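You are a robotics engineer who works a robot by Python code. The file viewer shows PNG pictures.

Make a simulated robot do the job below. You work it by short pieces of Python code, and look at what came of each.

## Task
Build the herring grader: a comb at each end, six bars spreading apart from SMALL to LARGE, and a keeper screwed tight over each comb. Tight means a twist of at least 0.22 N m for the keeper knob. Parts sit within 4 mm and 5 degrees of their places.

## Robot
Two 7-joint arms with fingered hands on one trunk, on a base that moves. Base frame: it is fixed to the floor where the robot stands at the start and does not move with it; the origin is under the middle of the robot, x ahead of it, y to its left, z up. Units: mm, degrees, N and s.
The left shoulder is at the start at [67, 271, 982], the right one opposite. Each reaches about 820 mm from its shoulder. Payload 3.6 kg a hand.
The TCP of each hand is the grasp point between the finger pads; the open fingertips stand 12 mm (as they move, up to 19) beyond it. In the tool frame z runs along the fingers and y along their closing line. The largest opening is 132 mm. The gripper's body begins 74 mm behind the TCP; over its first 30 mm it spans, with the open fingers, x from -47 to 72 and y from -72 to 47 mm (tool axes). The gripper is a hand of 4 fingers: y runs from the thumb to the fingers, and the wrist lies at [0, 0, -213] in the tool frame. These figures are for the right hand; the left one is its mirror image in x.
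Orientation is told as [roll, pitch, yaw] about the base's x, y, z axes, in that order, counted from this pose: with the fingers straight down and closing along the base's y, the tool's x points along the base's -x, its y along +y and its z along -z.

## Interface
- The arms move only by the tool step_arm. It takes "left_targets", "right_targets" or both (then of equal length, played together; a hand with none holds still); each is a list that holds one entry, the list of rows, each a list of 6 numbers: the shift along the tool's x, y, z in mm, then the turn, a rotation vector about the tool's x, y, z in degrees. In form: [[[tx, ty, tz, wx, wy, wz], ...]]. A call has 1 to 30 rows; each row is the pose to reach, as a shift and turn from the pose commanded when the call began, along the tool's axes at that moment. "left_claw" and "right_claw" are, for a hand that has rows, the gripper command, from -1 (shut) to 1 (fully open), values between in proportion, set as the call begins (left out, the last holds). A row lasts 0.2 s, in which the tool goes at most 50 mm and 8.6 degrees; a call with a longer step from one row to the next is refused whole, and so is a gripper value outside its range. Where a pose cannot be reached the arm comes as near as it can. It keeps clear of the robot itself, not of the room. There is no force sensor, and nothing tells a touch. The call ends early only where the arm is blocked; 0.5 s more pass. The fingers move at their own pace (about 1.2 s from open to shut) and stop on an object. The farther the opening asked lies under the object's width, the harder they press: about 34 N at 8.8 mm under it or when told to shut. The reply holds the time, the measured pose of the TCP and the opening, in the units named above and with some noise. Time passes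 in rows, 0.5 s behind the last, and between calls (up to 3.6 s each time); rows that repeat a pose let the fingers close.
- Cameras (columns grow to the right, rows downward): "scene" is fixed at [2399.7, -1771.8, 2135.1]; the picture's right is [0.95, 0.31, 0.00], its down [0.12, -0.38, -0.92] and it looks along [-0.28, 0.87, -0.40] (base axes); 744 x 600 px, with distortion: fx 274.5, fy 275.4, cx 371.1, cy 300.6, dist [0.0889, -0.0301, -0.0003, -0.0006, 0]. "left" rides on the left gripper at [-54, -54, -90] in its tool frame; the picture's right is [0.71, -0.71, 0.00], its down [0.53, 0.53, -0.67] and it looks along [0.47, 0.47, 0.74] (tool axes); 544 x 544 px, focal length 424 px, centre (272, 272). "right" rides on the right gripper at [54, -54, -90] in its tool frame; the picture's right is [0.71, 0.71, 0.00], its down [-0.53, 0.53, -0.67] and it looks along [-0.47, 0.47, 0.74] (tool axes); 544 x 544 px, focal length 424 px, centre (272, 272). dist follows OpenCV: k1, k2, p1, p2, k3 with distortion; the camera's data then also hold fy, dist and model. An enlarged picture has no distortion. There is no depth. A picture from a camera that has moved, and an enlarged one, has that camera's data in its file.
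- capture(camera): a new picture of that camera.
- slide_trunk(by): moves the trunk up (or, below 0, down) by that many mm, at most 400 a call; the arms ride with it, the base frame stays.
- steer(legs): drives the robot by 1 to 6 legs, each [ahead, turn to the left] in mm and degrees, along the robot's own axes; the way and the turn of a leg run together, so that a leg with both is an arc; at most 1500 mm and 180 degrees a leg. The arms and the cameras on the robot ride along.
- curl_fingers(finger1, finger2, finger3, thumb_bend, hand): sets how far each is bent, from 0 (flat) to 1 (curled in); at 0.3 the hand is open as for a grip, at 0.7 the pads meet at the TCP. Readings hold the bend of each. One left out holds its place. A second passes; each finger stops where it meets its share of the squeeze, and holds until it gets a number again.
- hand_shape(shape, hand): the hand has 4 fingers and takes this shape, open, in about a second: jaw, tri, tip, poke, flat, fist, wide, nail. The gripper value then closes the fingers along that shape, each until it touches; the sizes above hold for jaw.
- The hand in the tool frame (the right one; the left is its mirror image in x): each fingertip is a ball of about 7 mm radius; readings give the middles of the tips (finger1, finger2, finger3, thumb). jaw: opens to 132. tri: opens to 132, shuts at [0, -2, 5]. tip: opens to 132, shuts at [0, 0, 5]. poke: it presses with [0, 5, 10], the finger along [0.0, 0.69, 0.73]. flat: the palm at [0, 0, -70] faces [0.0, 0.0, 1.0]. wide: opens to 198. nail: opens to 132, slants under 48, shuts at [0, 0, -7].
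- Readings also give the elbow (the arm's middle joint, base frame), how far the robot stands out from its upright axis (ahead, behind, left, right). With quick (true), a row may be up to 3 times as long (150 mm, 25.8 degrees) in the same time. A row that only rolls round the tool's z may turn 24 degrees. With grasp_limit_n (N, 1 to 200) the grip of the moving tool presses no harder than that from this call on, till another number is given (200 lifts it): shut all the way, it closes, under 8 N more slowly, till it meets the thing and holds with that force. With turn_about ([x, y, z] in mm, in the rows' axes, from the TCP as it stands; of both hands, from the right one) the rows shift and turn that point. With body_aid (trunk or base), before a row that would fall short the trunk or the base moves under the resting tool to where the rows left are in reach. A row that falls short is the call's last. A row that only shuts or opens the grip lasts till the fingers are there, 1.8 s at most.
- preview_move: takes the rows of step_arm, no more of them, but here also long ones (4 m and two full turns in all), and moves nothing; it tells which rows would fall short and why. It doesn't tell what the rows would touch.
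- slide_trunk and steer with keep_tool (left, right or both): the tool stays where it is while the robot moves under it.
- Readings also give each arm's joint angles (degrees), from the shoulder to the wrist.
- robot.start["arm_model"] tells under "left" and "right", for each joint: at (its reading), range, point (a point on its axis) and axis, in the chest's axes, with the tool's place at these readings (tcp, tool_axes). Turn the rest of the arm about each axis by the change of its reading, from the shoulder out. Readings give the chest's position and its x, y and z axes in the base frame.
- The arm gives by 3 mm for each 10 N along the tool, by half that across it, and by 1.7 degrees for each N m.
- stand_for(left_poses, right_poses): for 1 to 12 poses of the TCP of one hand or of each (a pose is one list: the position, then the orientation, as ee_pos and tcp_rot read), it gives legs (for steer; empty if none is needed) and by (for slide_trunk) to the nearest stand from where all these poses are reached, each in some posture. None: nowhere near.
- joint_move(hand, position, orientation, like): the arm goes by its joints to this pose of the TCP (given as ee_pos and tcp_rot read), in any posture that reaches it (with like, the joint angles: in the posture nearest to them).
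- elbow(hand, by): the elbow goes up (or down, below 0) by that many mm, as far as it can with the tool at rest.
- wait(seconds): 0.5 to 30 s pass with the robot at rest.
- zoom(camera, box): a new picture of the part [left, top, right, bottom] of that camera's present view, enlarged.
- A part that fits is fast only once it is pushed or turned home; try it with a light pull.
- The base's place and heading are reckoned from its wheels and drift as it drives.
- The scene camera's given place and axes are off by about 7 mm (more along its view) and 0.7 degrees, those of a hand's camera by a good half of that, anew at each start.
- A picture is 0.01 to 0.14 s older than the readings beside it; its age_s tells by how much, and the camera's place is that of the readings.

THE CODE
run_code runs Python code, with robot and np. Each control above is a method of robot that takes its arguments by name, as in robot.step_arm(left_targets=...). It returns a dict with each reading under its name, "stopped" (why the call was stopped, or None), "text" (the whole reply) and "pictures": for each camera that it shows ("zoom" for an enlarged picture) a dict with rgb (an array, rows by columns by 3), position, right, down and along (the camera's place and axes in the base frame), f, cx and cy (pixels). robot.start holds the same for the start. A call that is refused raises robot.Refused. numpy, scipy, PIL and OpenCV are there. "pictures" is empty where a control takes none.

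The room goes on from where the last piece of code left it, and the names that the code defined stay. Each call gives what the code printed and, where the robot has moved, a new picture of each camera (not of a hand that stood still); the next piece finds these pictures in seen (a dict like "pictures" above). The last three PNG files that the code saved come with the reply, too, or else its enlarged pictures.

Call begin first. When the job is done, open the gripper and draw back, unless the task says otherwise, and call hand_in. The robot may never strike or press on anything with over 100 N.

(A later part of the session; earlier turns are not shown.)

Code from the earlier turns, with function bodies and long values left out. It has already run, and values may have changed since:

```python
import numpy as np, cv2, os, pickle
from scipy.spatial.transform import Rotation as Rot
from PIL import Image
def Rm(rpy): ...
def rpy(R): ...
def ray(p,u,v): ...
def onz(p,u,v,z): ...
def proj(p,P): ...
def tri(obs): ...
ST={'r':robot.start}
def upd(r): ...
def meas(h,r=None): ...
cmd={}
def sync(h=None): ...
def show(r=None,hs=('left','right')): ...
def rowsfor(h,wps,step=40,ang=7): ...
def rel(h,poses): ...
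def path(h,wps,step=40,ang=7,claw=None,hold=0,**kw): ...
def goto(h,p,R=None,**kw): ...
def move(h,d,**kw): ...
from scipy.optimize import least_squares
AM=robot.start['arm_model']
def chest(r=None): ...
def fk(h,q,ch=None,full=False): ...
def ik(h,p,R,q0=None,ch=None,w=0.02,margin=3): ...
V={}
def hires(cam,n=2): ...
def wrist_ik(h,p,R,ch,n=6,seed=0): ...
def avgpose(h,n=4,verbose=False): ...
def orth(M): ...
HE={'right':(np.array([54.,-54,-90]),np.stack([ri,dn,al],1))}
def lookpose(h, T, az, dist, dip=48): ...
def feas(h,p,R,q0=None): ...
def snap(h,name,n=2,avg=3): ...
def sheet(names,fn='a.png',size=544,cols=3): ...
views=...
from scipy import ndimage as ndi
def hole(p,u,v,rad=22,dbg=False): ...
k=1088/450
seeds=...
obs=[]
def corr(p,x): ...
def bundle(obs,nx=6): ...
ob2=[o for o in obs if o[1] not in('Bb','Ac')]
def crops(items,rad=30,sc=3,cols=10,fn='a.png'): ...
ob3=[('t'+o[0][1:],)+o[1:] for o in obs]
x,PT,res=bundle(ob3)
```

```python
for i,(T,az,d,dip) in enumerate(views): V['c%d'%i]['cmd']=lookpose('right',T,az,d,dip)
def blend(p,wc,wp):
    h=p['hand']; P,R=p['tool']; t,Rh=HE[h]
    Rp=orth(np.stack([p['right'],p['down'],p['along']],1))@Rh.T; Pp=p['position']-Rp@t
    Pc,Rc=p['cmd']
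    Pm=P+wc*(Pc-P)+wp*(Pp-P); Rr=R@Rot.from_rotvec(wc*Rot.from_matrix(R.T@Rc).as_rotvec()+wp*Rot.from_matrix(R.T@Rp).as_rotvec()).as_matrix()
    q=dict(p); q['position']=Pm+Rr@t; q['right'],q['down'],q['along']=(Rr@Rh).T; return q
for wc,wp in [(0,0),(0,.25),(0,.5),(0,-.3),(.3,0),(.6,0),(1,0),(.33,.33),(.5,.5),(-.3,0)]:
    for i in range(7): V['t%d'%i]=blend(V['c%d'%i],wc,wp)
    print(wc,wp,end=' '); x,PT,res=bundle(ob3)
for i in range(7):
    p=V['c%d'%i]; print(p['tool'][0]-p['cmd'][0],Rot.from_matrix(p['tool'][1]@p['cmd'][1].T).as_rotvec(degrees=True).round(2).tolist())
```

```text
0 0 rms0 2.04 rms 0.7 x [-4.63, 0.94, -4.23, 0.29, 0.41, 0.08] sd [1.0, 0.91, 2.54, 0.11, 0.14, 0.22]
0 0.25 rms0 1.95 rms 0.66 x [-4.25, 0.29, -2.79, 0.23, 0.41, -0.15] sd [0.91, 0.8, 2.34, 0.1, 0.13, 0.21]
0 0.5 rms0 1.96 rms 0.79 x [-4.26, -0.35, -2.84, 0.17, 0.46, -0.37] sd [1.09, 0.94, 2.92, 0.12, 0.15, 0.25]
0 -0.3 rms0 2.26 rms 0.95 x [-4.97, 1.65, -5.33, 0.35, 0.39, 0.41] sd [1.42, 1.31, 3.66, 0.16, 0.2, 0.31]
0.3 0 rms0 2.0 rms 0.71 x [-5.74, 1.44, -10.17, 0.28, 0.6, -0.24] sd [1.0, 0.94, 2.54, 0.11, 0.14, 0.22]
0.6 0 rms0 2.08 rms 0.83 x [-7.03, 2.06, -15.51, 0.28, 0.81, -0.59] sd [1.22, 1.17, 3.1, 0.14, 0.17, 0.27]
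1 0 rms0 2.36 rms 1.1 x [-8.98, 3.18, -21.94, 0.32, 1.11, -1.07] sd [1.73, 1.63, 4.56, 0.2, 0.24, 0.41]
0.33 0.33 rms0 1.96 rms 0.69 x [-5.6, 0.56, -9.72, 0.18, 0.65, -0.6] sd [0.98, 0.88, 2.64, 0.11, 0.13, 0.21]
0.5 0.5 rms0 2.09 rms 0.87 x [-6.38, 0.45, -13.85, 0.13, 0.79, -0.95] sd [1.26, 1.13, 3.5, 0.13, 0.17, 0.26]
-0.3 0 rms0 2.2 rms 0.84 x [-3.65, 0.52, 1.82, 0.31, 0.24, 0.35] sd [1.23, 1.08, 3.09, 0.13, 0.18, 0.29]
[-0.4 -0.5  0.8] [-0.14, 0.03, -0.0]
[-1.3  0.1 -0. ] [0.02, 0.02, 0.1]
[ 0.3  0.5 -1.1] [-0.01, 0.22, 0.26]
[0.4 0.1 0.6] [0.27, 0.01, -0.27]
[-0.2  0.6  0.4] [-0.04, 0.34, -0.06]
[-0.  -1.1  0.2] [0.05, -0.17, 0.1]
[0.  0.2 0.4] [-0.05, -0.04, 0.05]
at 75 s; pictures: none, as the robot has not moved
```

```python
VIEW={}; OBS=[]; STAND={0:np.zeros(3)}; STC={0:np.array([178.,249.8,0])}; CUR={'stand':0}
CAL={'right':np.array([-4.25,.29,-2.79,.23,.41,-.15]),'left':np.zeros(6)}
PTS={}
def Rz(a): return Rot.from_euler('z',a,degrees=True).as_matrix()
def s2w(P,R,st,S=None):
    s=(S or STAND)[st]; c=STC[st]; Q=Rz(s[2])
    return Q@(P-c)+c+np.r_[s[:2],0],Q@R
def w2s(P,R=None,st=None):
    st=CUR['stand'] if st is None else st
    s=STAND[st]; c=STC[st]; Q=Rz(s[2]).T
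    p=Q@(np.array(P,float)-c-np.r_[s[:2],0])+c
    return p if R is None else (p,Q@R)
def handeye(h,x=None):
    x=CAL[h] if x is None else x; t,Rh=HE[h]
    return t+Rh@x[:3],Rh@Rot.from_rotvec(np.radians(x[3:6])).as_matrix()
def mkview(vid,h,pic,tool,stand=None,wp=.2):
    P,R=tool; t,Rh=HE[h]
    Rp=orth(np.stack([pic['right'],pic['down'],pic['along']],1))@Rh.T; Pp=pic['position']-Rp@t
    VIEW[vid]=dict(hand=h,P=P+wp*(Pp-P),R=R@Rot.from_rotvec(wp*Rot.from_matrix(R.T@Rp).as_rotvec()).as_matrix(),stand=CUR['stand'] if stand is None else stand,d=np.zeros(6))
def vtool(vid,d=None,S=None):
    v=VIEW[vid]; d=v['d'] if d is None else d
    return s2w(v['P']+d[:3],Rot.from_rotvec(np.radians(d[3:])).as_matrix()@v['R'],v['stand'],S)
def vcam(vid,d=None,S=None,x=None):
    P,R=vtool(vid,d,S); t,Rh=handeye(VIEW[vid]['hand'],x)
    return P+R@t,R@Rh
def wp_(pic):  # picture with the calibrated world pose
    q=dict(pic); q['position'],Rc=vcam(pic['vid']); q['right'],q['down'],q['along']=Rc.T; return q
def addobs(pic,name,u,v,sig=0.35):
    global OBS
    OBS[:]=[o for o in OBS if not(o[0]==pic['vid'] and o[1]==name)]
    OBS.append((pic['vid'],name,(u-pic['cx'])/pic['f'],(v-pic['cy'])/pic['f'],sig/850))
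def solve(verbose=True,fixcal=False,only=None,fixpts=()):
    ob=[o for o in OBS if only is None or o[0] in only]
    cnt={}
    for o in ob: cnt[o[1]]=cnt.get(o[1],0)+1
    names=[n for n in cnt if cnt[n]>1 and n not in fixpts]
    ob=[o for o in ob if o[1] in names or o[1] in fixpts]
    vids=list(dict.fromkeys(o[0] for o in ob)); sts=[s for s in dict.fromkeys(VIEW[v]['stand'] for v in vids) if s!=0]
    hs=[] if fixcal else list(dict.fromkeys(VIEW[v]['hand'] for v in vids))
    for n in names:
        if n not in PTS:
            L=[]
            for o in ob:
                if o[1]==n:
                    p,Rc=vcam(o[0]); L.append((dict(position=p,right=Rc[:,0],down=Rc[:,1],along=Rc[:,2],f=1,cx=0,cy=0),o[2],o[3]))
            PTS[n]=tri(L)[0]
    z0=np.concatenate([CAL[h] for h in hs]+[STAND[s] for s in sts]+[VIEW[v]['d'] for v in vids]+[PTS[n] for n in names])
    a=6*len(hs); b=a+3*len(sts); c=b+6*len(vids)
    alln=names+list(fixpts); FP=np.array([PTS[n] for n in fixpts]).reshape(-1,3)
    vi=np.array([vids.index(o[0]) for o in ob]); pi=np.array([alln.index(o[1]) for o in ob]); xy=np.array([o[2:4] for o in ob]); sg=np.array([o[4] for o in ob])
    st0=np.concatenate([STAND[s] for s in sts]+[np.zeros(0)])
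    def f(z):
        S=dict(STAND); S.update({s:z[a+3*i:a+3*i+3] for i,s in enumerate(sts)}); C=dict(CAL); C.update({h:z[6*i:6*i+6] for i,h in enumerate(hs)})
        D=z[b:c].reshape(-1,6); X=np.vstack([z[c:].reshape(-1,3),FP])
        cams=[vcam(v,D[i],S,C[VIEW[v]['hand']]) for i,v in enumerate(vids)]
        Pc=np.array([k[0] for k in cams])[vi]; Rc=np.array([k[1] for k in cams])[vi]
        q=np.einsum('nij,ni->nj',Rc,X[pi]-Pc); r=(q[:,:2]/q[:,2:]-xy)/sg[:,None]
        return np.r_[r.ravel(),(D/[.6,.6,.6,.1,.1,.1]).ravel(),(z[:a].reshape(-1,6)/[3,3,3,.35,.35,.35]).ravel(),((z[a:b]-st0).reshape(-1,3)/[30,30,3]).ravel()]
    from scipy.sparse import lil_matrix
    m=len(f(z0)); sp=lil_matrix((m,len(z0)),dtype=int)
    for k,o in enumerate(ob):
        rr=[2*k,2*k+1]; v=VIEW[o[0]]; cols=list(range(b+6*vi[k],b+6*vi[k]+6))
        if pi[k]<len(names): cols+=list(range(c+3*pi[k],c+3*pi[k]+3))
        if hs: cols+=list(range(6*hs.index(v['hand']),6*hs.index(v['hand'])+6))
        if v['stand'] in sts: cols+=list(range(a+3*sts.index(v['stand']),a+3*sts.index(v['stand'])+3))
        for r_ in rr: sp[r_,cols]=1
    n0=2*len(ob)
    for j in range(c-b): sp[n0+j,b+j]=1
    for j in range(b): sp[n0+c-b+j,j]=1
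    from scipy.optimize._numdiff import approx_derivative,group_columns
    g=group_columns(sp)
    z=z0.copy()
    for it in range(12):
        r=f(z); J=approx_derivative(f,z,sparsity=(sp,g),method='2-point',abs_step=1e-4).toarray()
        w=np.ones(m); w[:n0]=1/np.sqrt(np.maximum(1,np.abs(r[:n0])/2.5)) if it>1 else 1
        Jw=J*w[:,None]; Hh=Jw.T@Jw+1e-9*np.eye(len(z)); dz=-np.linalg.solve(Hh,Jw.T@(r*w)); z+=dz
        if np.abs(dz).max()<.01 and it>2: break
    sd=np.sqrt(np.diag(np.linalg.inv(Hh))); r=f(z)
    for i,h in enumerate(hs): CAL[h]=z[6*i:6*i+6].copy()
    for i,s in enumerate(sts): STAND[s]=z[a+3*i:a+3*i+3].copy()
    for i,v in enumerate(vids): VIEW[v]['d']=z[b+6*i:b+6*i+6].copy()
    for i,n in enumerate(names): PTS[n]=z[c+3*i:c+3*i+3].copy()
    if verbose:
        print('obs rms/sig',np.sqrt(np.mean(r[:n0]**2)).round(2),'pose rms',np.sqrt(np.mean(z[b:c].reshape(-1,6)**2,0)).round(2).tolist())
        for i,h in enumerate(hs): print(h,CAL[h].round(2).tolist(),'sd',sd[6*i:6*i+6].round(2).tolist())
        for i,s in enumerate(sts[-2:]): j=sts.index(s); print('stand',s,STAND[s].round(2).tolist(),'sd',sd[a+3*j:a+3*j+3].round(2).tolist())
        bad=[(o[0],o[1],rr.round(1).tolist()) for o,rr in zip(ob,r[:n0].reshape(-1,2)) if np.abs(rr).max()>3.5]
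        if bad: print('bad',bad)
    return {n:sd[c+3*i:c+3*i+3] for i,n in enumerate(names)}
for i in range(7):
    p=V['c%d'%i]; mkview('c%d'%i,'right',p,p['tool']); p['vid']='c%d'%i
for vn,n,u,v in obs: addobs(V[vn],n,u,v)
sd=solve(); print({n:(PTS[n],sd[n]) for n in sd})
def view(h,vid,n=0,wait=0.5):
    if wait: upd(robot.wait(seconds=wait))
    p=hires(h,n) if n>1 else dict(robot.capture(camera=h)['pictures'][h])
    mkview(vid,h,p,meas(h)); p['vid']=vid; V[vid]=p; return p
def zoomat(vid,P,half=45.33,name=None):
    h=VIEW[vid]['hand']; q=wp_(V[vid]); s=544/q['rgb'].shape[0]
    u,v=proj(q,P)*s
    if not(-10<u<554 and -10<v<554): return None
    u=np.clip(u,half,544-half); v=np.clip(v,half,544-half)
    p=dict(robot.zoom(camera=h,box=[float(u-half),float(v-half),float(u+half),float(v+half)])['pictures']['zoom']); p['vid']=vid
    if name: V[vid+':'+name]=p
    return p
def golook(h,T,az,dist,dip=48,**kw):
    p,R=w2s(*lookpose(h,T,az,dist,dip)); return goto(h,p,R,**kw)
for a in [((602,748,975),90,330,48),((602,748,975),130,330,48),((602,748,975),50,300,55),((620,748,975),180,330,48),((602,748,975),-60,330,75)]:
    p,R=lookpose('right',*a); print(p,rpy(R),feas('right',p,R))
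```

```text
obs rms/sig 0.25 pose rms [0.19, 0.24, 0.2, 0.03, 0.04, 0.03]
right [-3.62, 0.23, -0.37, 0.29, 0.26, 0.27] sd [0.76, 0.9, 2.77, 0.09, 0.12, 0.22]
{'k2a': (array([827. , 499.7, 860.3]), array([0.6, 0.7, 2. ])), 'k2b': (array([846.9, 625.6, 859.7]), array([0.8, 0.6, 1.9])), 'k2c': (array([866.8, 751.5, 859.6]), array([1.2, 1.6, 1.9])), 'Bc': (array([902.1, 391.8, 880.4]), array([1.3, 1.7, 2. ])), 'Bb': (array([905.3, 263.6, 880.1]), array([1.8, 3.2, 2.5])), 'Ac': (array([824.9, 298.6, 880.5]), array([1.2, 2.7, 2.3]))}
[ 602.   603.6 1130.3] [ 0. -0. 45.] ([108, 108, -115, 125, 100, -75, -8], np.float64(0.0))
[ 694.8  637.4 1130.3] [ 0. -0. 85.] ([105, 109, -116, 106, 104, -75, -69], np.float64(0.0))
[ 533.1  665.9 1122.1] [-4.9  4.9  4.8] ([110, 87, -120, 111, 114, -68, 32], np.float64(0.0))
[ 764.4  748.  1130.3] [  0.  -0. 135.] ([89, 88, -106, 65, 114, -77, -140], np.float64(0.0))
[ 572.9  798.4 1178.9] [ -19.8   18.7 -108.3] ([125, 86, -144, 116, 60, -28, -169], np.float64(87.9))
at 75 s; pictures: none, as the robot has not moved
```

```python
guess={'S0':(473,739,982),'S1':(602,748,987),'S2':(730,757,982)}
L=[]
for i,a in enumerate([((602,748,975),135,340,48),((602,748,975),90,330,48),((602,748,975),50,320,55)]):
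    golook('right',*a); vid='s%d'%i; view('right',vid)
    for n,g in guess.items():
        p=zoomat(vid,np.array(g)-[0,0,18],half=60,name=n); L.append(p if p else dict(rgb=np.zeros((544,544,3),np.uint8)))
sheet(L,cols=3); show(hs=['right'])
```

```text
right [ 526.5  657.3 1138.9] [-4.8  5.1  4.8] w 196.1 q [ 102   91 -106  114  112  -75   36] el [ 710  452 1428]
 t 82.9 base [178.0, 249.8, 95.2] chest [178.2, 249.2, 1299.8] trunk [-577.0, 99.0] stopped None
at 83 s; pictures: scene, right, a.png
```

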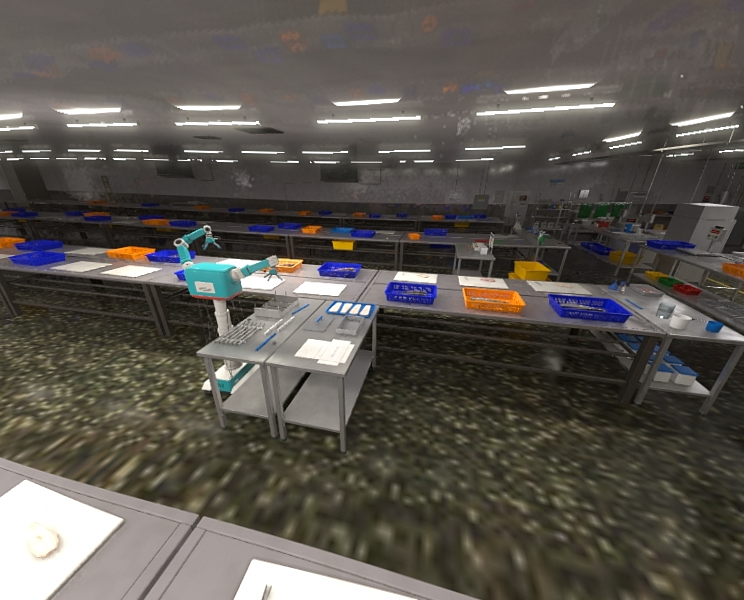

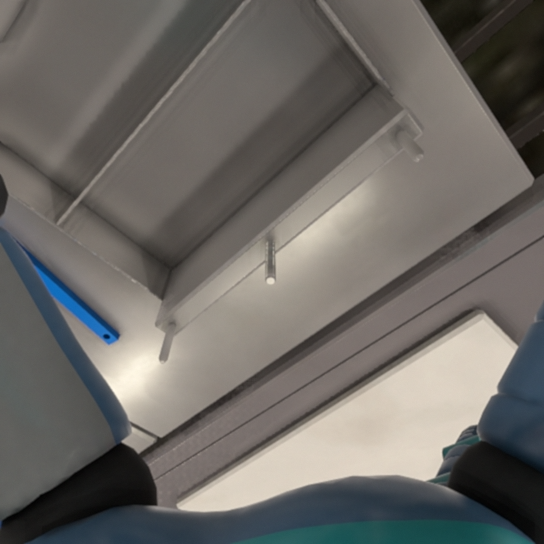

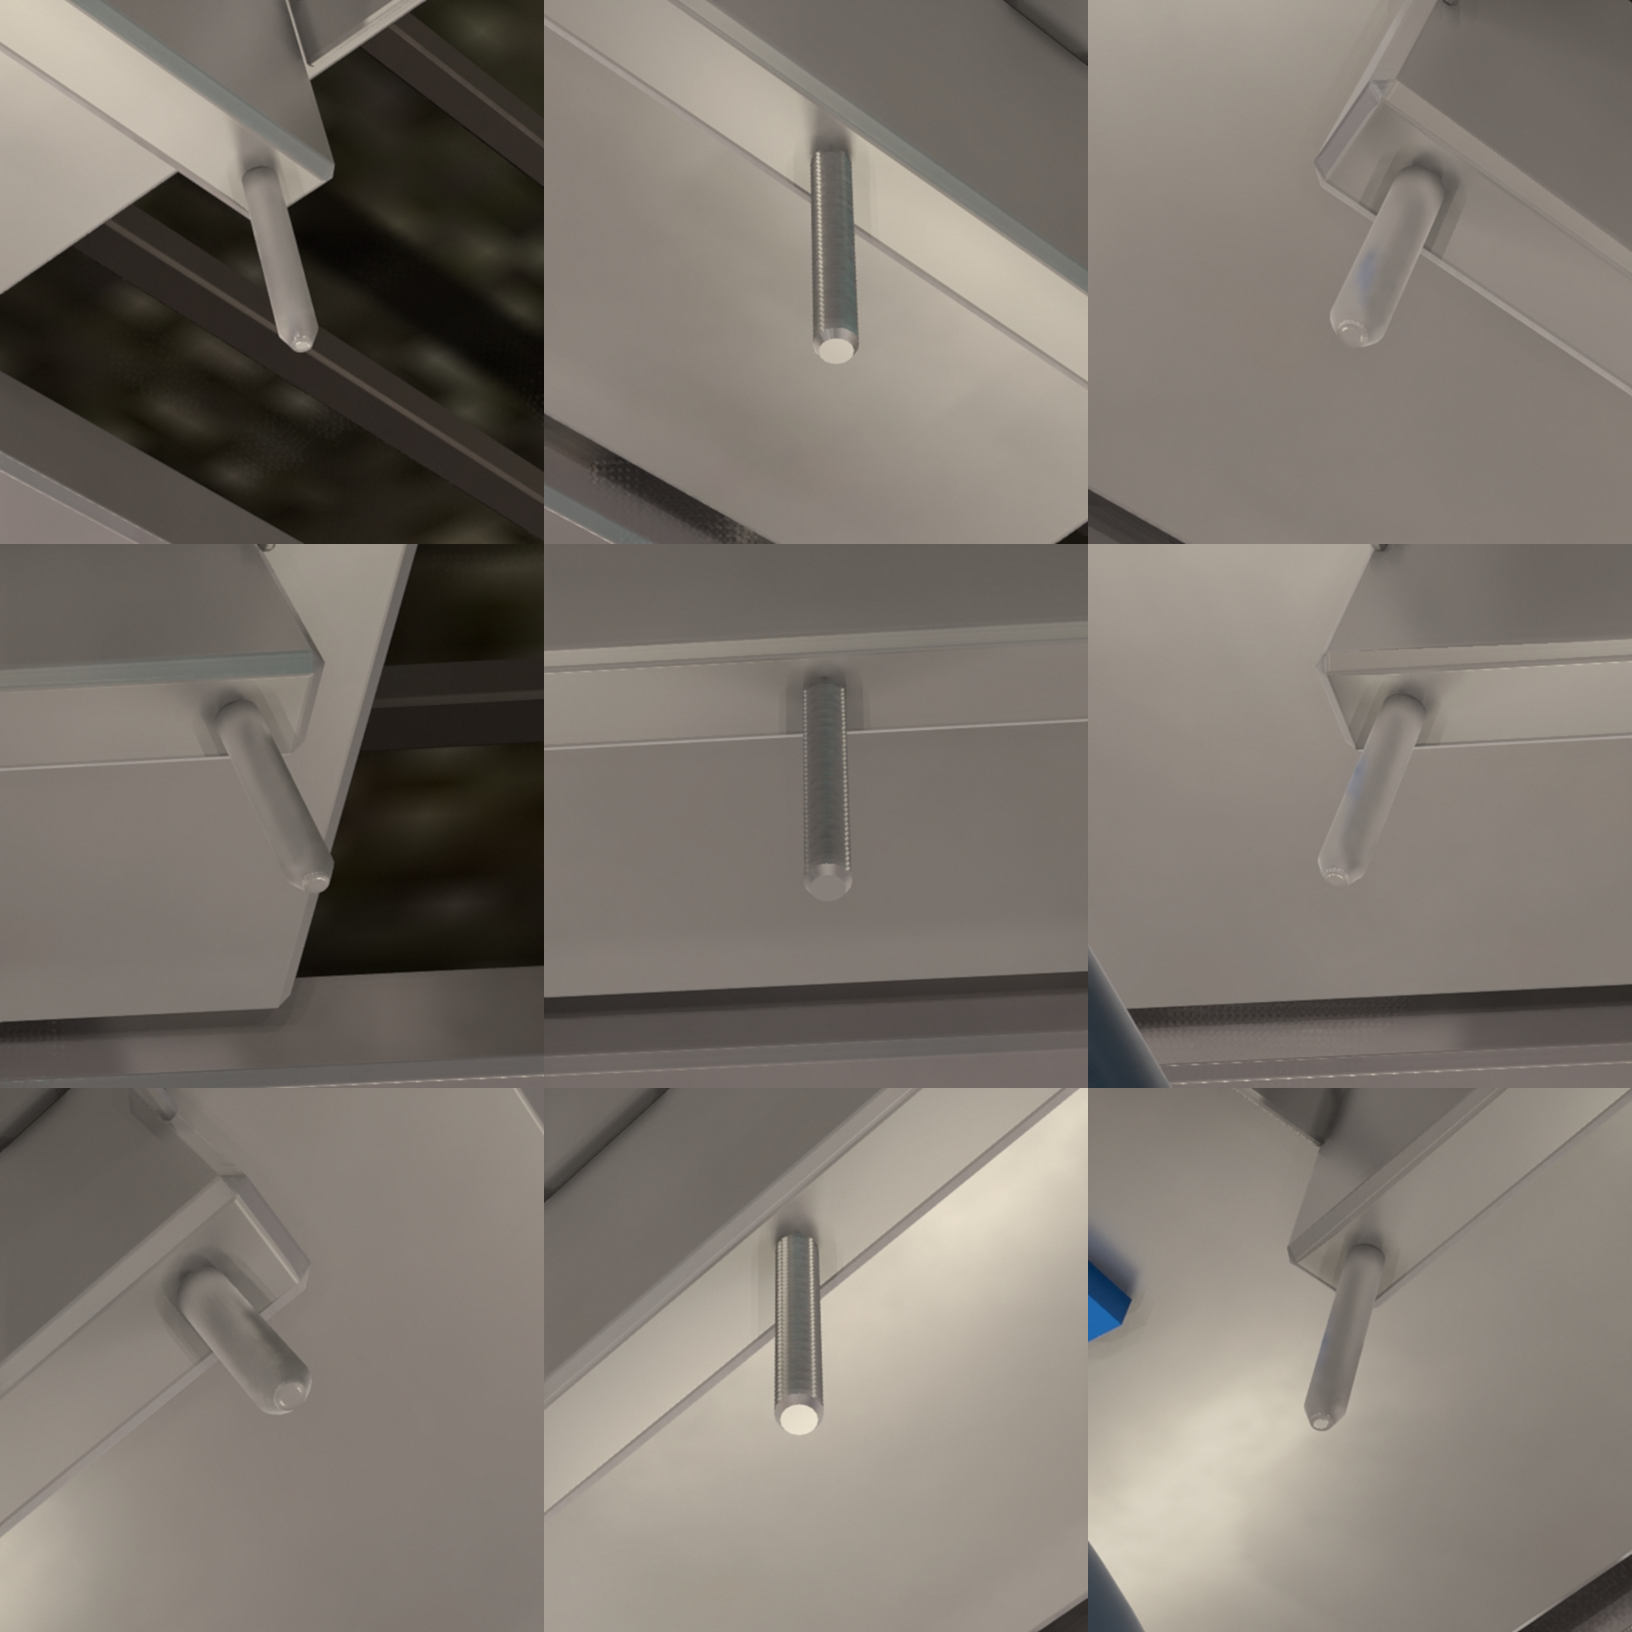

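```python
mk={'s0':[(302,344),(292,350),(263,334)],'s1':[(316,339),(284,342),(249,334)],'s2':[(288,308),(255,331),(233,335)]}
for vid,l in mk.items():
    for n,uv in zip(['S0','S1','S2'],l): addobs(V[vid+':'+n],n,*uv,sig=.6)
def autohole(vid,n,half=30,rad=60,dbg=None):
    p=zoomat(vid,PTS[n],half=45.33,name=n)
    if p is None: return None
    u,v=proj(wp_(p),PTS[n]); dist=np.linalg.norm(PTS[n]-wp_(p)['position'])
    hh=hole(p,u,v,rad=int(p['f']*10/dist))
    if hh is None: print('miss',vid,n); return None
    addobs(p,n,hh[0],hh[1],sig=.25)
    if dbg is not None: dbg.append((p,hh[0],hh[1],vid+n))
    return hh
D=[]; print(autohole('s2','k2c',dbg=D))
sd=solve(); print({n:(PTS[n],sd[n]) for n in ['S0','S1','S2']})
print(np.linalg.norm(PTS['S0']-PTS['S2']),(PTS['S0']+PTS['S2'])/2-PTS['S1'],np.degrees(np.arctan2(*(PTS['S2']-PTS['S0'])[[1,0]])))
def draw(p,polys,fn=None,col=(255,0,0)):
    q=wp_(p); im=p['rgb'].copy()
    for P in polys:
        P=np.array(P,float).reshape(-1,3); uv=proj(q,P)-.5
        if len(P)==1: cv2.drawMarker(im,tuple(np.round(uv[0]).astype(int).tolist()),col,cv2.MARKER_CROSS,9,1)
        else: cv2.polylines(im,[np.round(uv*16).astype(np.int32)],False,col,1,cv2.LINE_AA,4)
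    if fn: Image.fromarray(im).save(fn)
    return dict(p,rgb=im)
def circ(c,r,n=40): 
    a=np.linspace(0,2*np.pi,n+1); return np.array(c)+r*np.stack([np.cos(a),np.sin(a),0*a],1)
L=[]
for vid in ('s0','s2'):
    for n in ('S0','S1','S2'):
        P=PTS[n]; L.append(draw(V[vid+':'+n],[circ(P,2 if n!='S1' else 3),circ([*P[:2],938],4)]))
sheet(L)
```

```text
[275.1 268.8 732. ]
obs rms/sig 0.25 pose rms [0.3, 0.28, 0.18, 0.03, 0.05, 0.03]
right [-3.72, 0.32, -1.87, 0.29, 0.29, 0.16] sd [0.65, 0.86, 1.47, 0.09, 0.1, 0.15]
{'S0': (array([474.1, 734.2, 986.5]), array([0.9, 0.8, 1.6])), 'S1': (array([601.2, 743.2, 992.2]), array([0.5, 0.7, 1.4])), 'S2': (array([728.4, 752.1, 986.1]), array([0.7, 0.8, 1.4]))}
254.92791228966442 [ 0.1 -0.1 -5.9] 4.014806285010779
at 83 s; pictures: a.png
```

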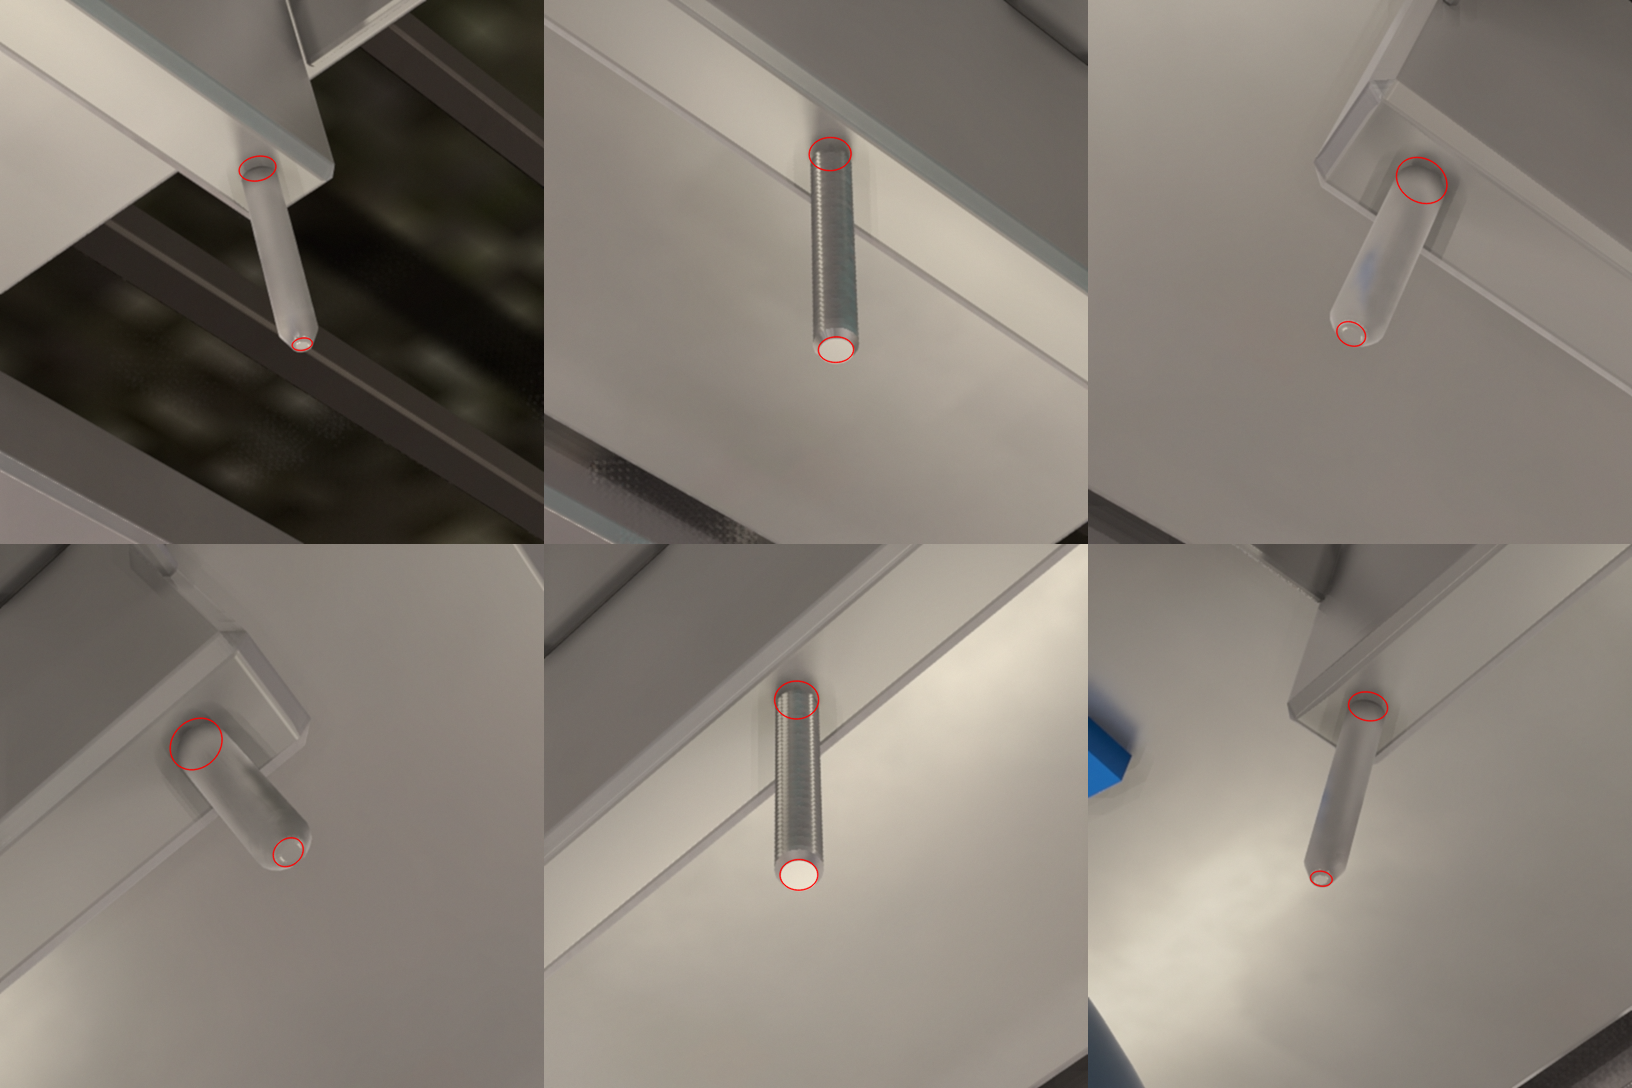

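```python
def plan(h,wps,q=None,step=40,ang=10,ch=None,pr=True):
    q=np.array(ST['r'][h+'_joint angles']) if q is None else q; rg=np.array(AM[h]['range']); mid=rg.mean(1); worst=0; mm=999;elz=9999
    for p,R in rowsfor(h,wps,step,ang):
        marg=np.minimum(q-rg[:,0],rg[:,1]-q); push=np.clip(30-marg,0,30)*np.sign(mid-q)*.3
        q,e=ik(h,p,R,q+push,ch); worst=max(worst,e); mm=min(mm,np.min(np.minimum(q-rg[:,0],rg[:,1]-q))); elz=min(elz,fk(h,q,ch,True)[2][3][2])
    if pr: print('  end q',np.round(q).astype(int).tolist(),'worst err',round(worst,1),'min margin',round(mm),'elbow z',round(elz))
    return q
for a in [((870,230,880),-50,400,50),((870,230,880),-90,400,55),((870,230,880),-10,400,60),((880,250,880),60,400,75),((630,372,980),-90,330,48),((630,372,980),-130,330,48),((630,372,980),-60,330,48)]:
    p,R=lookpose('right',*a); print(a,p,rpy(R)); plan('right',[(np.array([750,600,1150.]),Rm([0,0,-30])),(p,R)])
for yaw in (-90,-45,0,45,90,135):
    print(yaw); plan('right',[(np.array([800,550,1100.]),Rm([0,0,yaw])),(np.array([905,263,950.]),Rm([0,0,yaw])),(np.array([905,263,870.]),Rm([0,0,yaw]))])
```

```text
((870, 230, 880), -50, 400, 50) [ 751.8  370.9 1093.8] [ -1.4   1.4 -95. ]
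  end q [27, 144, -90, 125, 131, -35, 64] worst err 27.5 min margin 3 elbow z 1385
((870, 230, 880), -90, 400, 55) [ 870.   394.5 1109.1] [  -4.9    4.9 -135.2]
  end q [58, 144, -106, 103, 126, -51, 94] worst err 0.0 min margin 3 elbow z 1388
((870, 230, 880), -10, 400, 60) [ 728.2  255.  1122.5] [ -8.5   8.4 -55.6]
  end q [20, 144, -108, 117, 161, -46, -22] worst err 63.9 min margin 3 elbow z 1381
((880, 250, 880), 60, 400, 75) [ 841.9  183.9 1151.5] [-19.8  18.7  11.7]
  end q [4, 142, -103, 99, 157, -58, -94] worst err 11.4 min margin 3 elbow z 1383
((630, 372, 980), -90, 330, 48) [ 630.   516.4 1135.3] [   0.   -0. -135.]
  end q [97, 128, -103, 137, 99, -80, 165] worst err 0.0 min margin 7 elbow z 1396
((630, 372, 980), -130, 330, 48) [ 722.8  482.6 1135.3] [   0.   -0. -175.]
  end q [29, 143, -65, 126, 124, -49, 169] worst err 0.1 min margin 3 elbow z 1394
((630, 372, 980), -60, 330, 48) [ 557.8  497.1 1135.3] [   0.   -0. -105.]
  end q [146, 127, -144, 141, 97, -92, 150] worst err 24.2 min margin 3 elbow z 1308
-90
  end q [-60, 94, -25, 78, 161, -23, 12] worst err 35.8 min margin 3 elbow z 1337
-45
  end q [-60, 94, -25, 78, 161, -23, -33] worst err 35.8 min margin 3 elbow z 1337
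0
  end q [-60, 94, -25, 78, 161, -23, -78] worst err 35.8 min margin 3 elbow z 1337
45
  end q [-60, 94, -25, 78, 161, -23, -123] worst err 35.8 min margin 3 elbow z 1337
90
  end q [-60, 94, -25, 78, 161, -23, -168] worst err 35.8 min margin 3 elbow z 1337
135
  end q [-63, 62, 20, 83, 84, -51, -169] worst err 51.4 min margin 3 elbow z 1263
at 83 s; pictures: none, as the robot has not moved
```

```python
goto('right',[680,640,1160],[0,0,-45])
def drive(d,turn=0):
    r=upd(robot.steer(legs=[[float(d),float(turn)]])); sync()
    old=CUR['stand']; new=max(STAND)+1; b=r['robot x, y, heading']; c=np.array([b[0],b[1],0.])
    cw=s2w(c,np.eye(3),old)[0]; STC[new]=c; STAND[new]=np.r_[(cw-c)[:2],STAND[old][2]]; CUR['stand']=new
    print('stand',new,b,r['stopped'])
def basew():
    b=ST['r']['robot x, y, heading']; st=CUR['stand']
    p=s2w(np.array([b[0],b[1],0.]),np.eye(3),st)[0]; hd=b[2]+STAND[st][2]
    n=np.array([np.cos(np.radians(4)),np.sin(np.radians(4))])
    return p[:2],round(hd,2),round((np.array([457,0])-p[:2])@n,1)
drive(-290,-1.2); show(); print(basew())
for a in [((870,230,880),-50,400,50),((870,230,880),-90,400,55),((870,230,880),-10,400,60),((880,250,880),60,400,75),((630,372,980),-90,330,48),((630,372,980),90,330,60),((630,372,980),140,330,48),((630,372,980),180,330,48)]:
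    p,R=lookpose('right',*a); print(a,p,rpy(R)); plan('right',[(p,R)])
```

```text
stand 1 [203.9, -45.6, 94.2] None
left [-127.3  334.  1432.3] [-0.1  0.1 94.2] w 195.3 q [123  72 -81  85 -56 115 -44] el [-278  125 1514]
right [ 710.8  342.1 1159. ] [ -0.2  -0.1 -45.9] w 196.1 q [ 100  109 -105  107  105  -81   64] el [ 773   60 1411]
 t 87.0 base [203.9, -45.6, 94.2] chest [201.9, -40.9, 1299.4] trunk [-577.0, 99.0] stopped None
(array([203.9, -45.6]), np.float64(94.2), np.float64(255.7))
((870, 230, 880), -50, 400, 50) [ 751.8  370.9 1093.8] [ -1.4   1.4 -95. ]
  end q [92, 103, -111, 96, 108, -67, 103] worst err 0.0 min margin 36 elbow z 1404
((870, 230, 880), -90, 400, 55) [ 870.   394.5 1109.1] [  -4.9    4.9 -135.2]
  end q [89, 99, -113, 69, 119, -65, 117] worst err 0.0 min margin 34 elbow z 1397
((870, 230, 880), -10, 400, 60) [ 728.2  255.  1122.5] [ -8.5   8.4 -55.6]
  end q [97, 127, -111, 114, 111, -74, 58] worst err 0.0 min margin 20 elbow z 1393
((880, 250, 880), 60, 400, 75) [ 841.9  183.9 1151.5] [-19.8  18.7  11.7]
  end q [94, 119, -113, 84, 114, -103, -33] worst err 0.0 min margin 12 elbow z 1400
((630, 372, 980), -90, 330, 48) [ 630.   516.4 1135.3] [   0.   -0. -135.]
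  end q [97, 72, -108, 71, 115, -76, 151] worst err 0.0 min margin 21 elbow z 1408
((630, 372, 980), 90, 330, 60) [ 630.   263.  1161.9] [-8.5  8.4 44.4]
  end q [102, 110, -103, 125, 110, -90, -10] worst err 0.0 min margin 19 elbow z 1411
((630, 372, 980), 140, 330, 48) [ 740.6  279.2 1135.3] [ 0. -0. 95.]
  end q [99, 121, -108, 115, 101, -79, -82] worst err 0.0 min margin 26 elbow z 1399
((630, 372, 980), 180, 330, 48) [ 774.4  372.  1135.3] [  0.  -0. 135.]
  end q [93, 79, -144, 37, 161, -88, 169] worst err 122.6 min margin 3 elbow z 1383
at 87 s; pictures: scene, right, left
```

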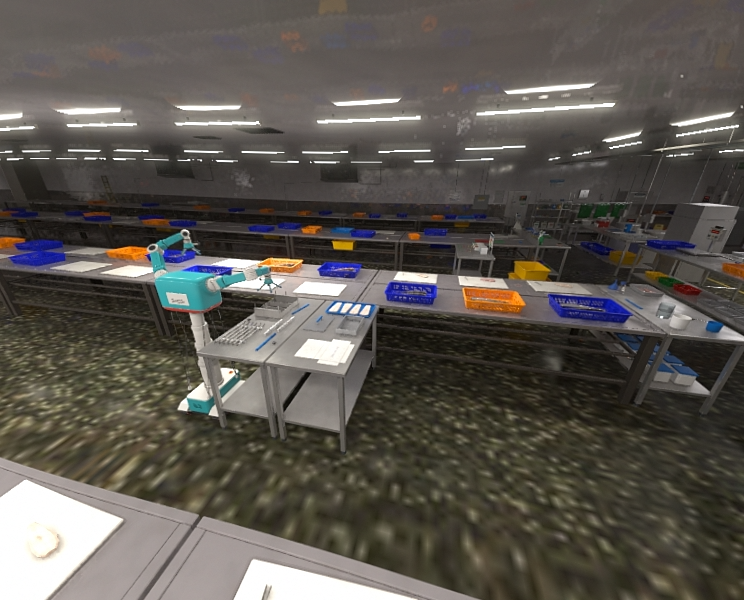

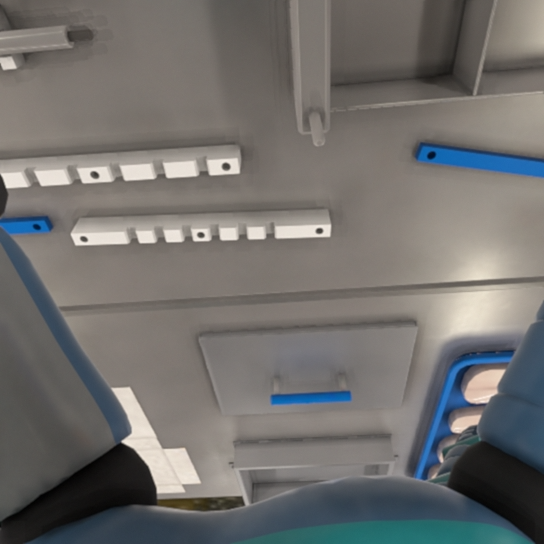

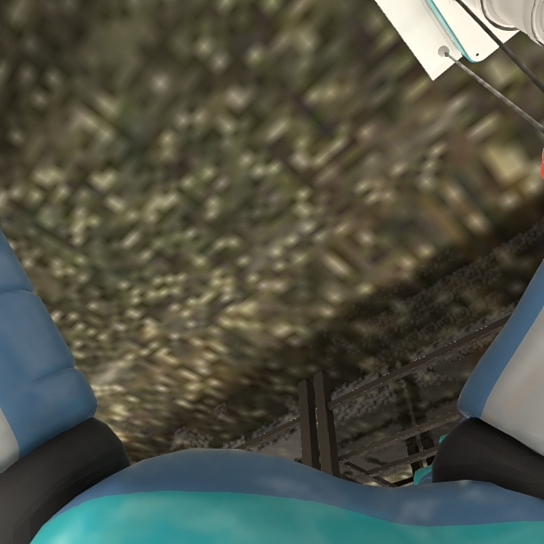

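```python
def yawof(R):
    y=rpy(R)[2]; return (y+160)%360-160
def goto(h,p,R=None,**kw):
    if R is None: R=cmd[h][1]
    elif np.shape(R)==(3,): R=Rm(R)
    p=np.array(p,float); p0,Ra=cmd[h]; wps=[(p,R)]
    if h=='right' and abs(yawof(R)-yawof(Ra))>120:
        a,b=rpy(Ra),rpy(R); a[2],b[2]=yawof(Ra),yawof(R)
        wps=[(p0+(p-p0)*s,Rm(a+(b-a)*s)) for s in (1/3,2/3)]+wps
    return path(h,wps,**kw)
HOLES=['k2a','k2b','k2c','Aa','Ab','Ac','Ba','Bb','Bc','k1a','k1b','k1c']
def occl(h,u,v):  # fingers in the wide shape, 544 px picture
    if h=='left': u=544-u
    return v>470 or (v>160 and u<(v-200)*.6+25) or (v>290 and u>544-(v-290)*.55-12)
def detect(p,names=None,tol=12,dbg=None,chk=True):
    q=wp_(p); W=p['rgb'].shape[0]; got=[]
    for n in names or HOLES:
        if n not in PTS: continue
        d=PTS[n]-q['position']
        if d@q['along']<50: continue
        u,v=proj(q,PTS[n]); mm=p['f']/np.linalg.norm(d)
        if not(6*mm<u<W-6*mm and 6*mm<v<W-6*mm) or (chk and occl(VIEW[p['vid']]['hand'],u*544/W,v*544/W)): continue
        hh=hole(p,u,v,rad=int(mm*(8+tol/2)))
        if hh is None: continue
        hh2=hole(p,hh[0],hh[1],rad=int(mm*9)+1); hh=hh if hh2 is None else hh2
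        ar=hh[2]/mm**2/abs(d[2]/np.linalg.norm(d))*((d@q['along'])/np.linalg.norm(d))**3
        if np.hypot(hh[0]-u,hh[1]-v)/mm<tol and 40<ar<90:
            addobs(p,n,hh[0],hh[1],sig=.2); got.append((n,round(np.hypot(hh[0]-u,hh[1]-v)/mm,1),round(2*np.sqrt(ar/np.pi),1)))
            if dbg is not None: dbg.append((p,hh[0],hh[1],p['vid']+n))
    return got
PTS['Ba']=2*PTS['Bb']-PTS['Bc']
p=view('right','d0',2); q=wp_(p)
PTS['Ab']=onz(q,190,348,880.5); PTS['Aa']=2*PTS['Ab']-PTS['Ac']
D=[]; print(detect(p,dbg=D)); sd=solve()
PTS['k1c']=onz(wp_(p),76,452,860.5); PTS['k1b']=PTS['k1c']+[7.5,-127.3,0]; PTS['k1a']=PTS['k1c']+[15,-254.6,0]
for i,a in enumerate([((870,230,880),-50,400,50),((870,200,880),-90,400,55),((870,200,880),-10,400,60),((880,250,880),60,400,75)]):
    if not golook('right',*a): break
    p=view('right','d%d'%(i+1),2); print(detect(p,dbg=D)); sd=solve(False)
sd=solve(); print({n:(PTS[n],sd[n]) for n in sd})
crops(D,rad=25,cols=10,fn='b.png'); sheet(['d1','d2','d3','d4'],cols=2,size=700)
```

```text
[('k2a', np.float64(3.6), np.float64(8.0)), ('Ab', np.float64(1.6), np.float64(8.3)), ('Ac', np.float64(2.8), np.float64(8.3)), ('Ba', np.float64(1.9), np.float64(8.2)), ('Bb', np.float64(2.2), np.float64(8.3)), ('Bc', np.float64(2.9), np.float64(8.1))]
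obs rms/sig 0.24 pose rms [0.29, 0.27, 0.17, 0.03, 0.04, 0.03]
right [-3.73, 0.41, -1.88, 0.3, 0.29, 0.16] sd [0.65, 0.83, 1.45, 0.08, 0.1, 0.14]
stand 1 [-1.63, 3.1, -0.04] sd [1.6, 2.07, 0.14]
[('Ab', np.float64(1.7), np.float64(8.5)), ('Ac', np.float64(1.6), np.float64(8.5)), ('Ba', np.float64(1.7), np.float64(8.4)), ('Bb', np.float64(1.8), np.float64(8.3)), ('Bc', np.float64(1.9), np.float64(8.4))]
[('Aa', np.float64(4.6), np.float64(8.6)), ('Ab', np.float64(0.7), np.float64(8.3)), ('Ac', np.float64(0.7), np.float64(8.6)), ('Ba', np.float64(0.7), np.float64(8.4)), ('Bb', np.float64(0.8), np.float64(8.5)), ('Bc', np.float64(0.6), np.float64(8.5))]
[('Aa', np.float64(6.6), np.float64(8.3)), ('Ab', np.float64(0.7), np.float64(8.4)), ('Ac', np.float64(0.9), np.float64(8.4)), ('Ba', np.float64(0.7), np.float64(8.2)), ('Bb', np.float64(0.8), np.float64(8.2)), ('Bc', np.float64(1.1), np.float64(8.2)), ('k1c', np.float64(1.5), np.float64(7.6))]
[('k2a', np.float64(0.5), np.float64(7.5)), ('Aa', np.float64(0.7), np.float64(8.7)), ('Ab', np.float64(0.3), np.float64(8.5)), ('Ac', np.float64(0.4), np.float64(8.6)), ('Ba', np.float64(0.6), np.float64(8.4)), ('Bb', np.float64(0.5), np.float64(8.6)), ('Bc', np.float64(0.5), np.float64(8.3)), ('k1c', np.float64(0.6), np.float64(8.4))]
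obs rms/sig 0.28 pose rms [0.3, 0.28, 0.32, 0.03, 0.04, 0.02]
right [-3.64, 0.26, -1.18, 0.3, 0.27, 0.2] sd [0.55, 0.68, 1.32, 0.05, 0.09, 0.13]
stand 1 [-2.21, 2.41, -0.01] sd [1.13, 1.35, 0.08]
{'k2a': (array([827.2, 499.6, 859.7]), array([0.4, 0.4, 1.3])), 'k2b': (array([847. , 625.9, 859.1]), array([0.4, 0.4, 1.3])), 'k2c': (array([866.8, 752.3, 858.9]), array([0.7, 0.7, 1.3])), 'Bc': (array([902.7, 391.4, 879.9]), array([0.7, 0.7, 1.3])), 'Bb': (array([905.8, 263.6, 880. ]), array([1. , 1. , 1.3])), 'Ac': (array([825.4, 297.8, 880. ]), array([0.8, 0.9, 1.3])), 'Ab': (array([832. , 170.2, 880.3]), array([1.1, 1.3, 1.3])), 'Ba': (array([908.8, 135.9, 880.3]), array([1.3, 1.4, 1.4])), 'S0': (array([474.5, 734.2, 986.5]), array([0.8, 0.8, 1.4])), 'S1': (array([601.3, 743.1, 992.2]), array([0.5, 0.7, 1.3])), 'S2': (array([728.2, 751.7, 986.2]), array([0.7, 0.8, 1.2])), 'Aa': (array([838.6,  42.7, 880.3]), array([1.4, 1.7, 1.4])), 'k1c': (array([905.8,  77.4, 860.1]), array([1.4, 1.6, 1.5]))}
at 99 s; pictures: scene, right, b.png, a.png
```

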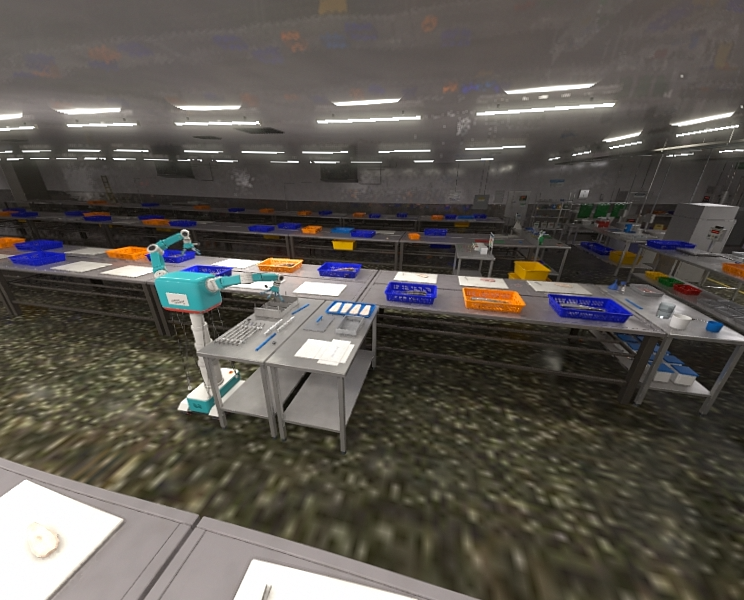

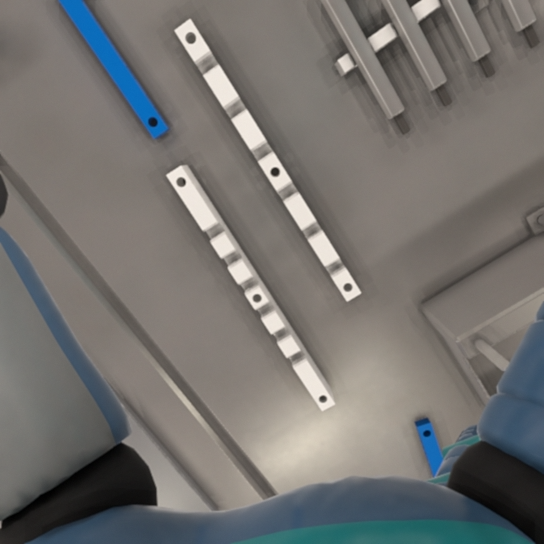

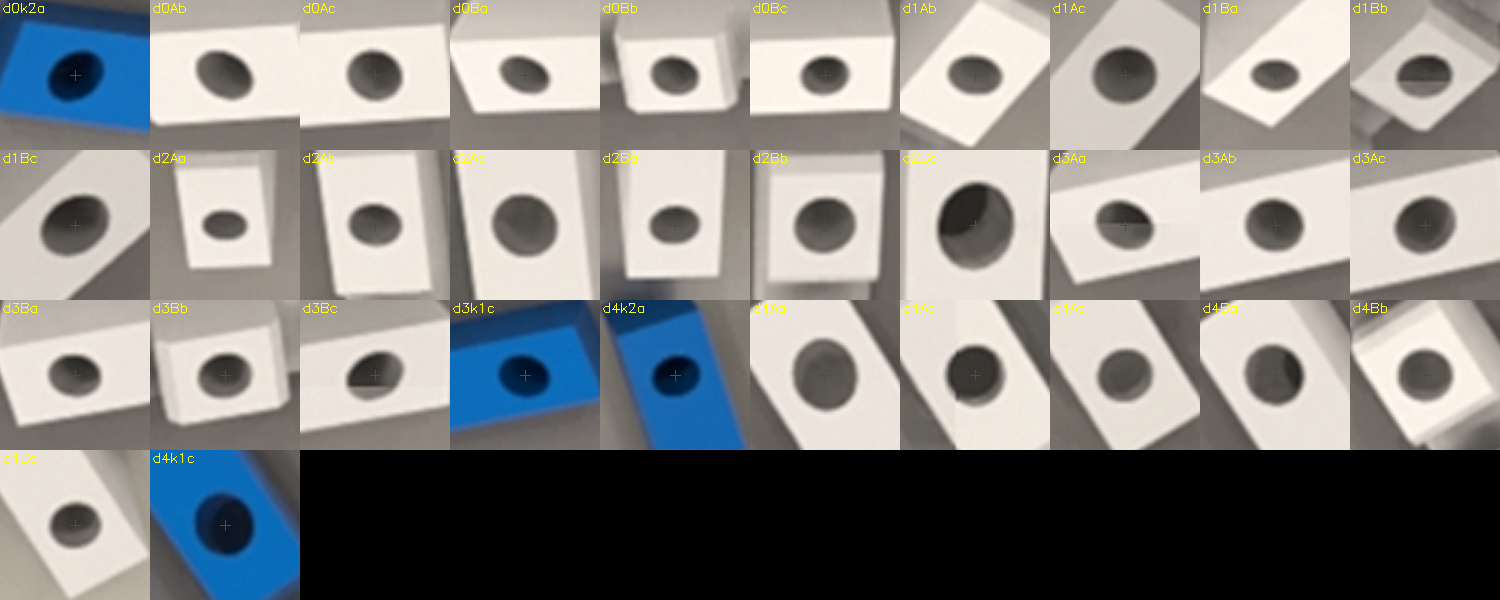

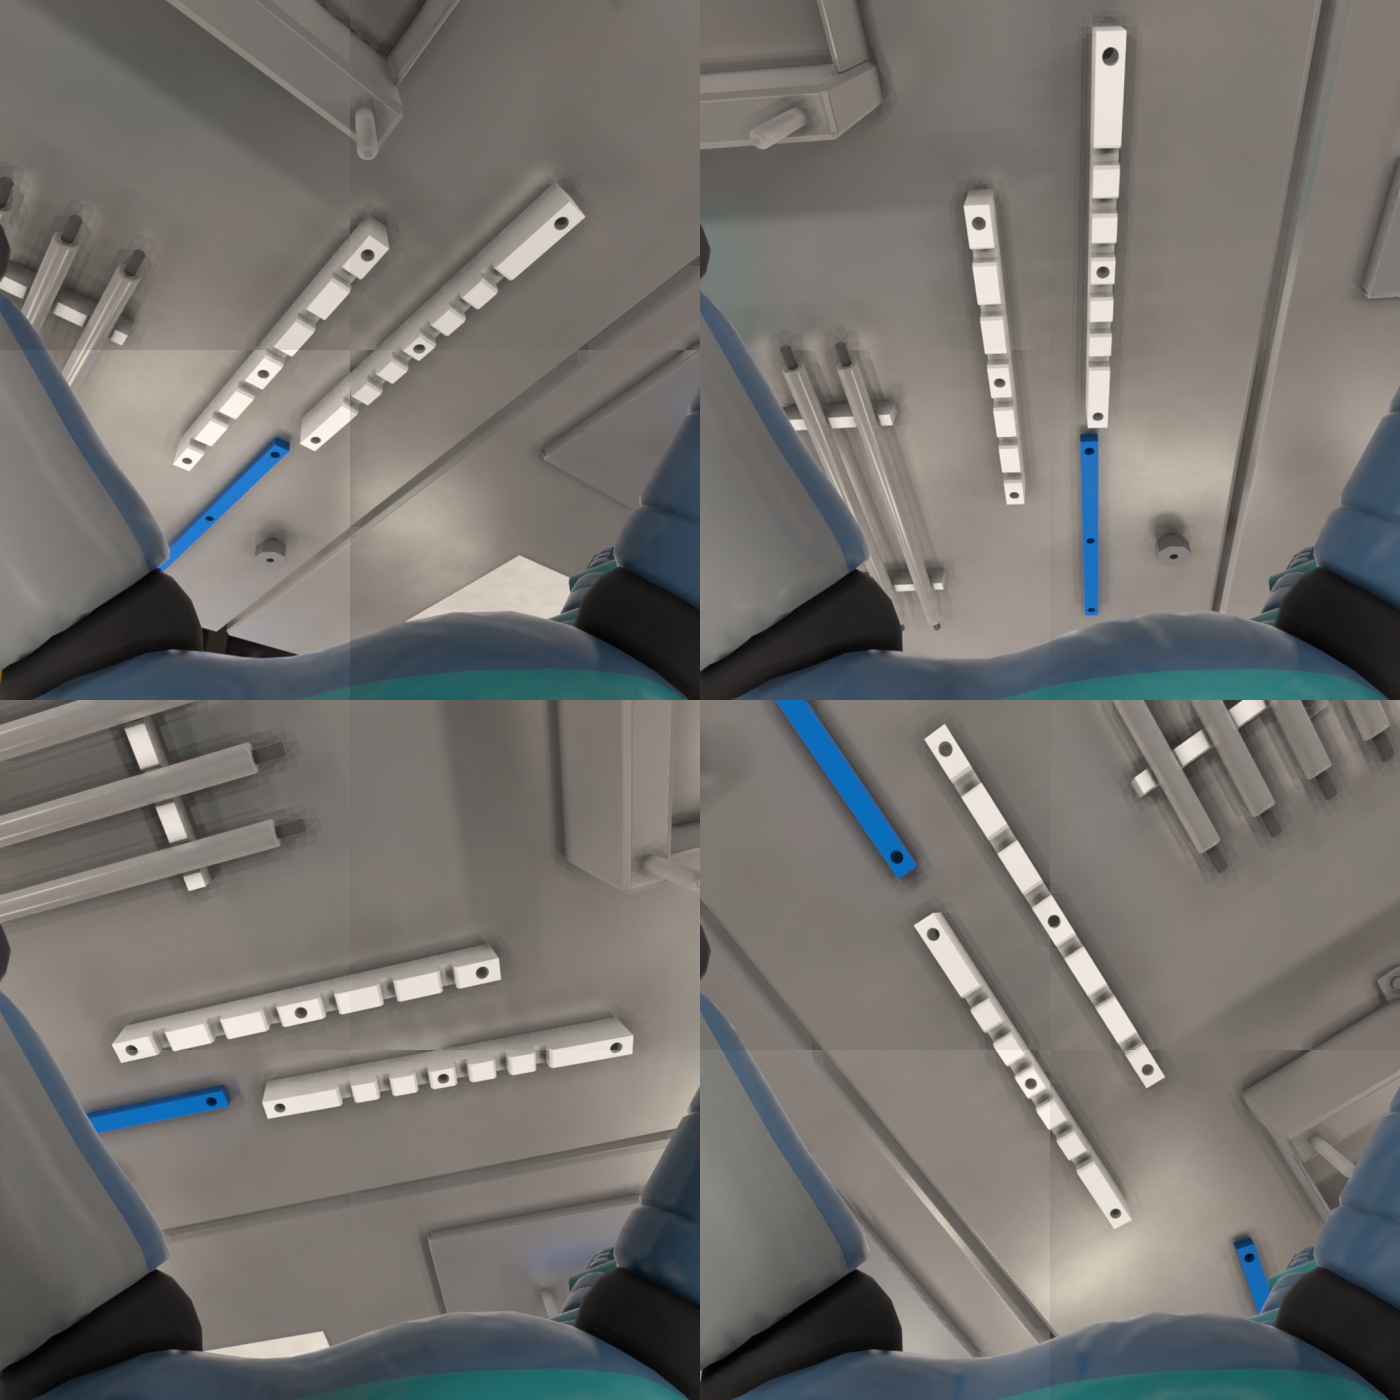

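```python
u=np.array([np.cos(np.radians(4)),np.sin(np.radians(4)),0]); vv=np.array([-u[1],u[0],0])
guess={'L'+k[1]:PTS[k]-vv*380 for k in ('S0','S1','S2')}
L=[]
for i,a in enumerate([((630,365,975),140,330,48),((630,365,975),90,330,56),((630,365,975),-80,330,48)]):
    golook('right',*a); vid='e%d'%i; p=view('right',vid,2); print(detect(p))
    for n,g in guess.items():
        p=zoomat(vid,np.array(g)-[0,0,10],half=50,name=n); L.append(p if p else dict(rgb=np.zeros((544,544,3),np.uint8)))
sheet(L,cols=3); show(hs=['right'])
```

```text
[('k2a', np.float64(0.9), np.float64(7.9))]
[('k2a', np.float64(1.9), np.float64(7.2)), ('Ac', np.float64(2.0), np.float64(8.4))]
[('k2a', np.float64(2.0), np.float64(8.3)), ('Aa', np.float64(1.7), np.float64(8.3)), ('Ab', np.float64(1.7), np.float64(8.4)), ('Ac', np.float64(1.7), np.float64(8.0)), ('Ba', np.float64(1.8), np.float64(8.1)), ('Bb', np.float64(1.8), np.float64(8.3))]
right [ 607.6  503.9 1132. ] [  -0.2    0.  -125. ] w 196.1 q [ 101   72 -113   78  116  -72  145] el [ 681  232 1422]
 t 111.0 base [203.9, -45.6, 94.2] chest [202.8, -41.8, 1301.2] trunk [-577.0, 99.0] stopped None
at 111 s; pictures: scene, right, a.png
```

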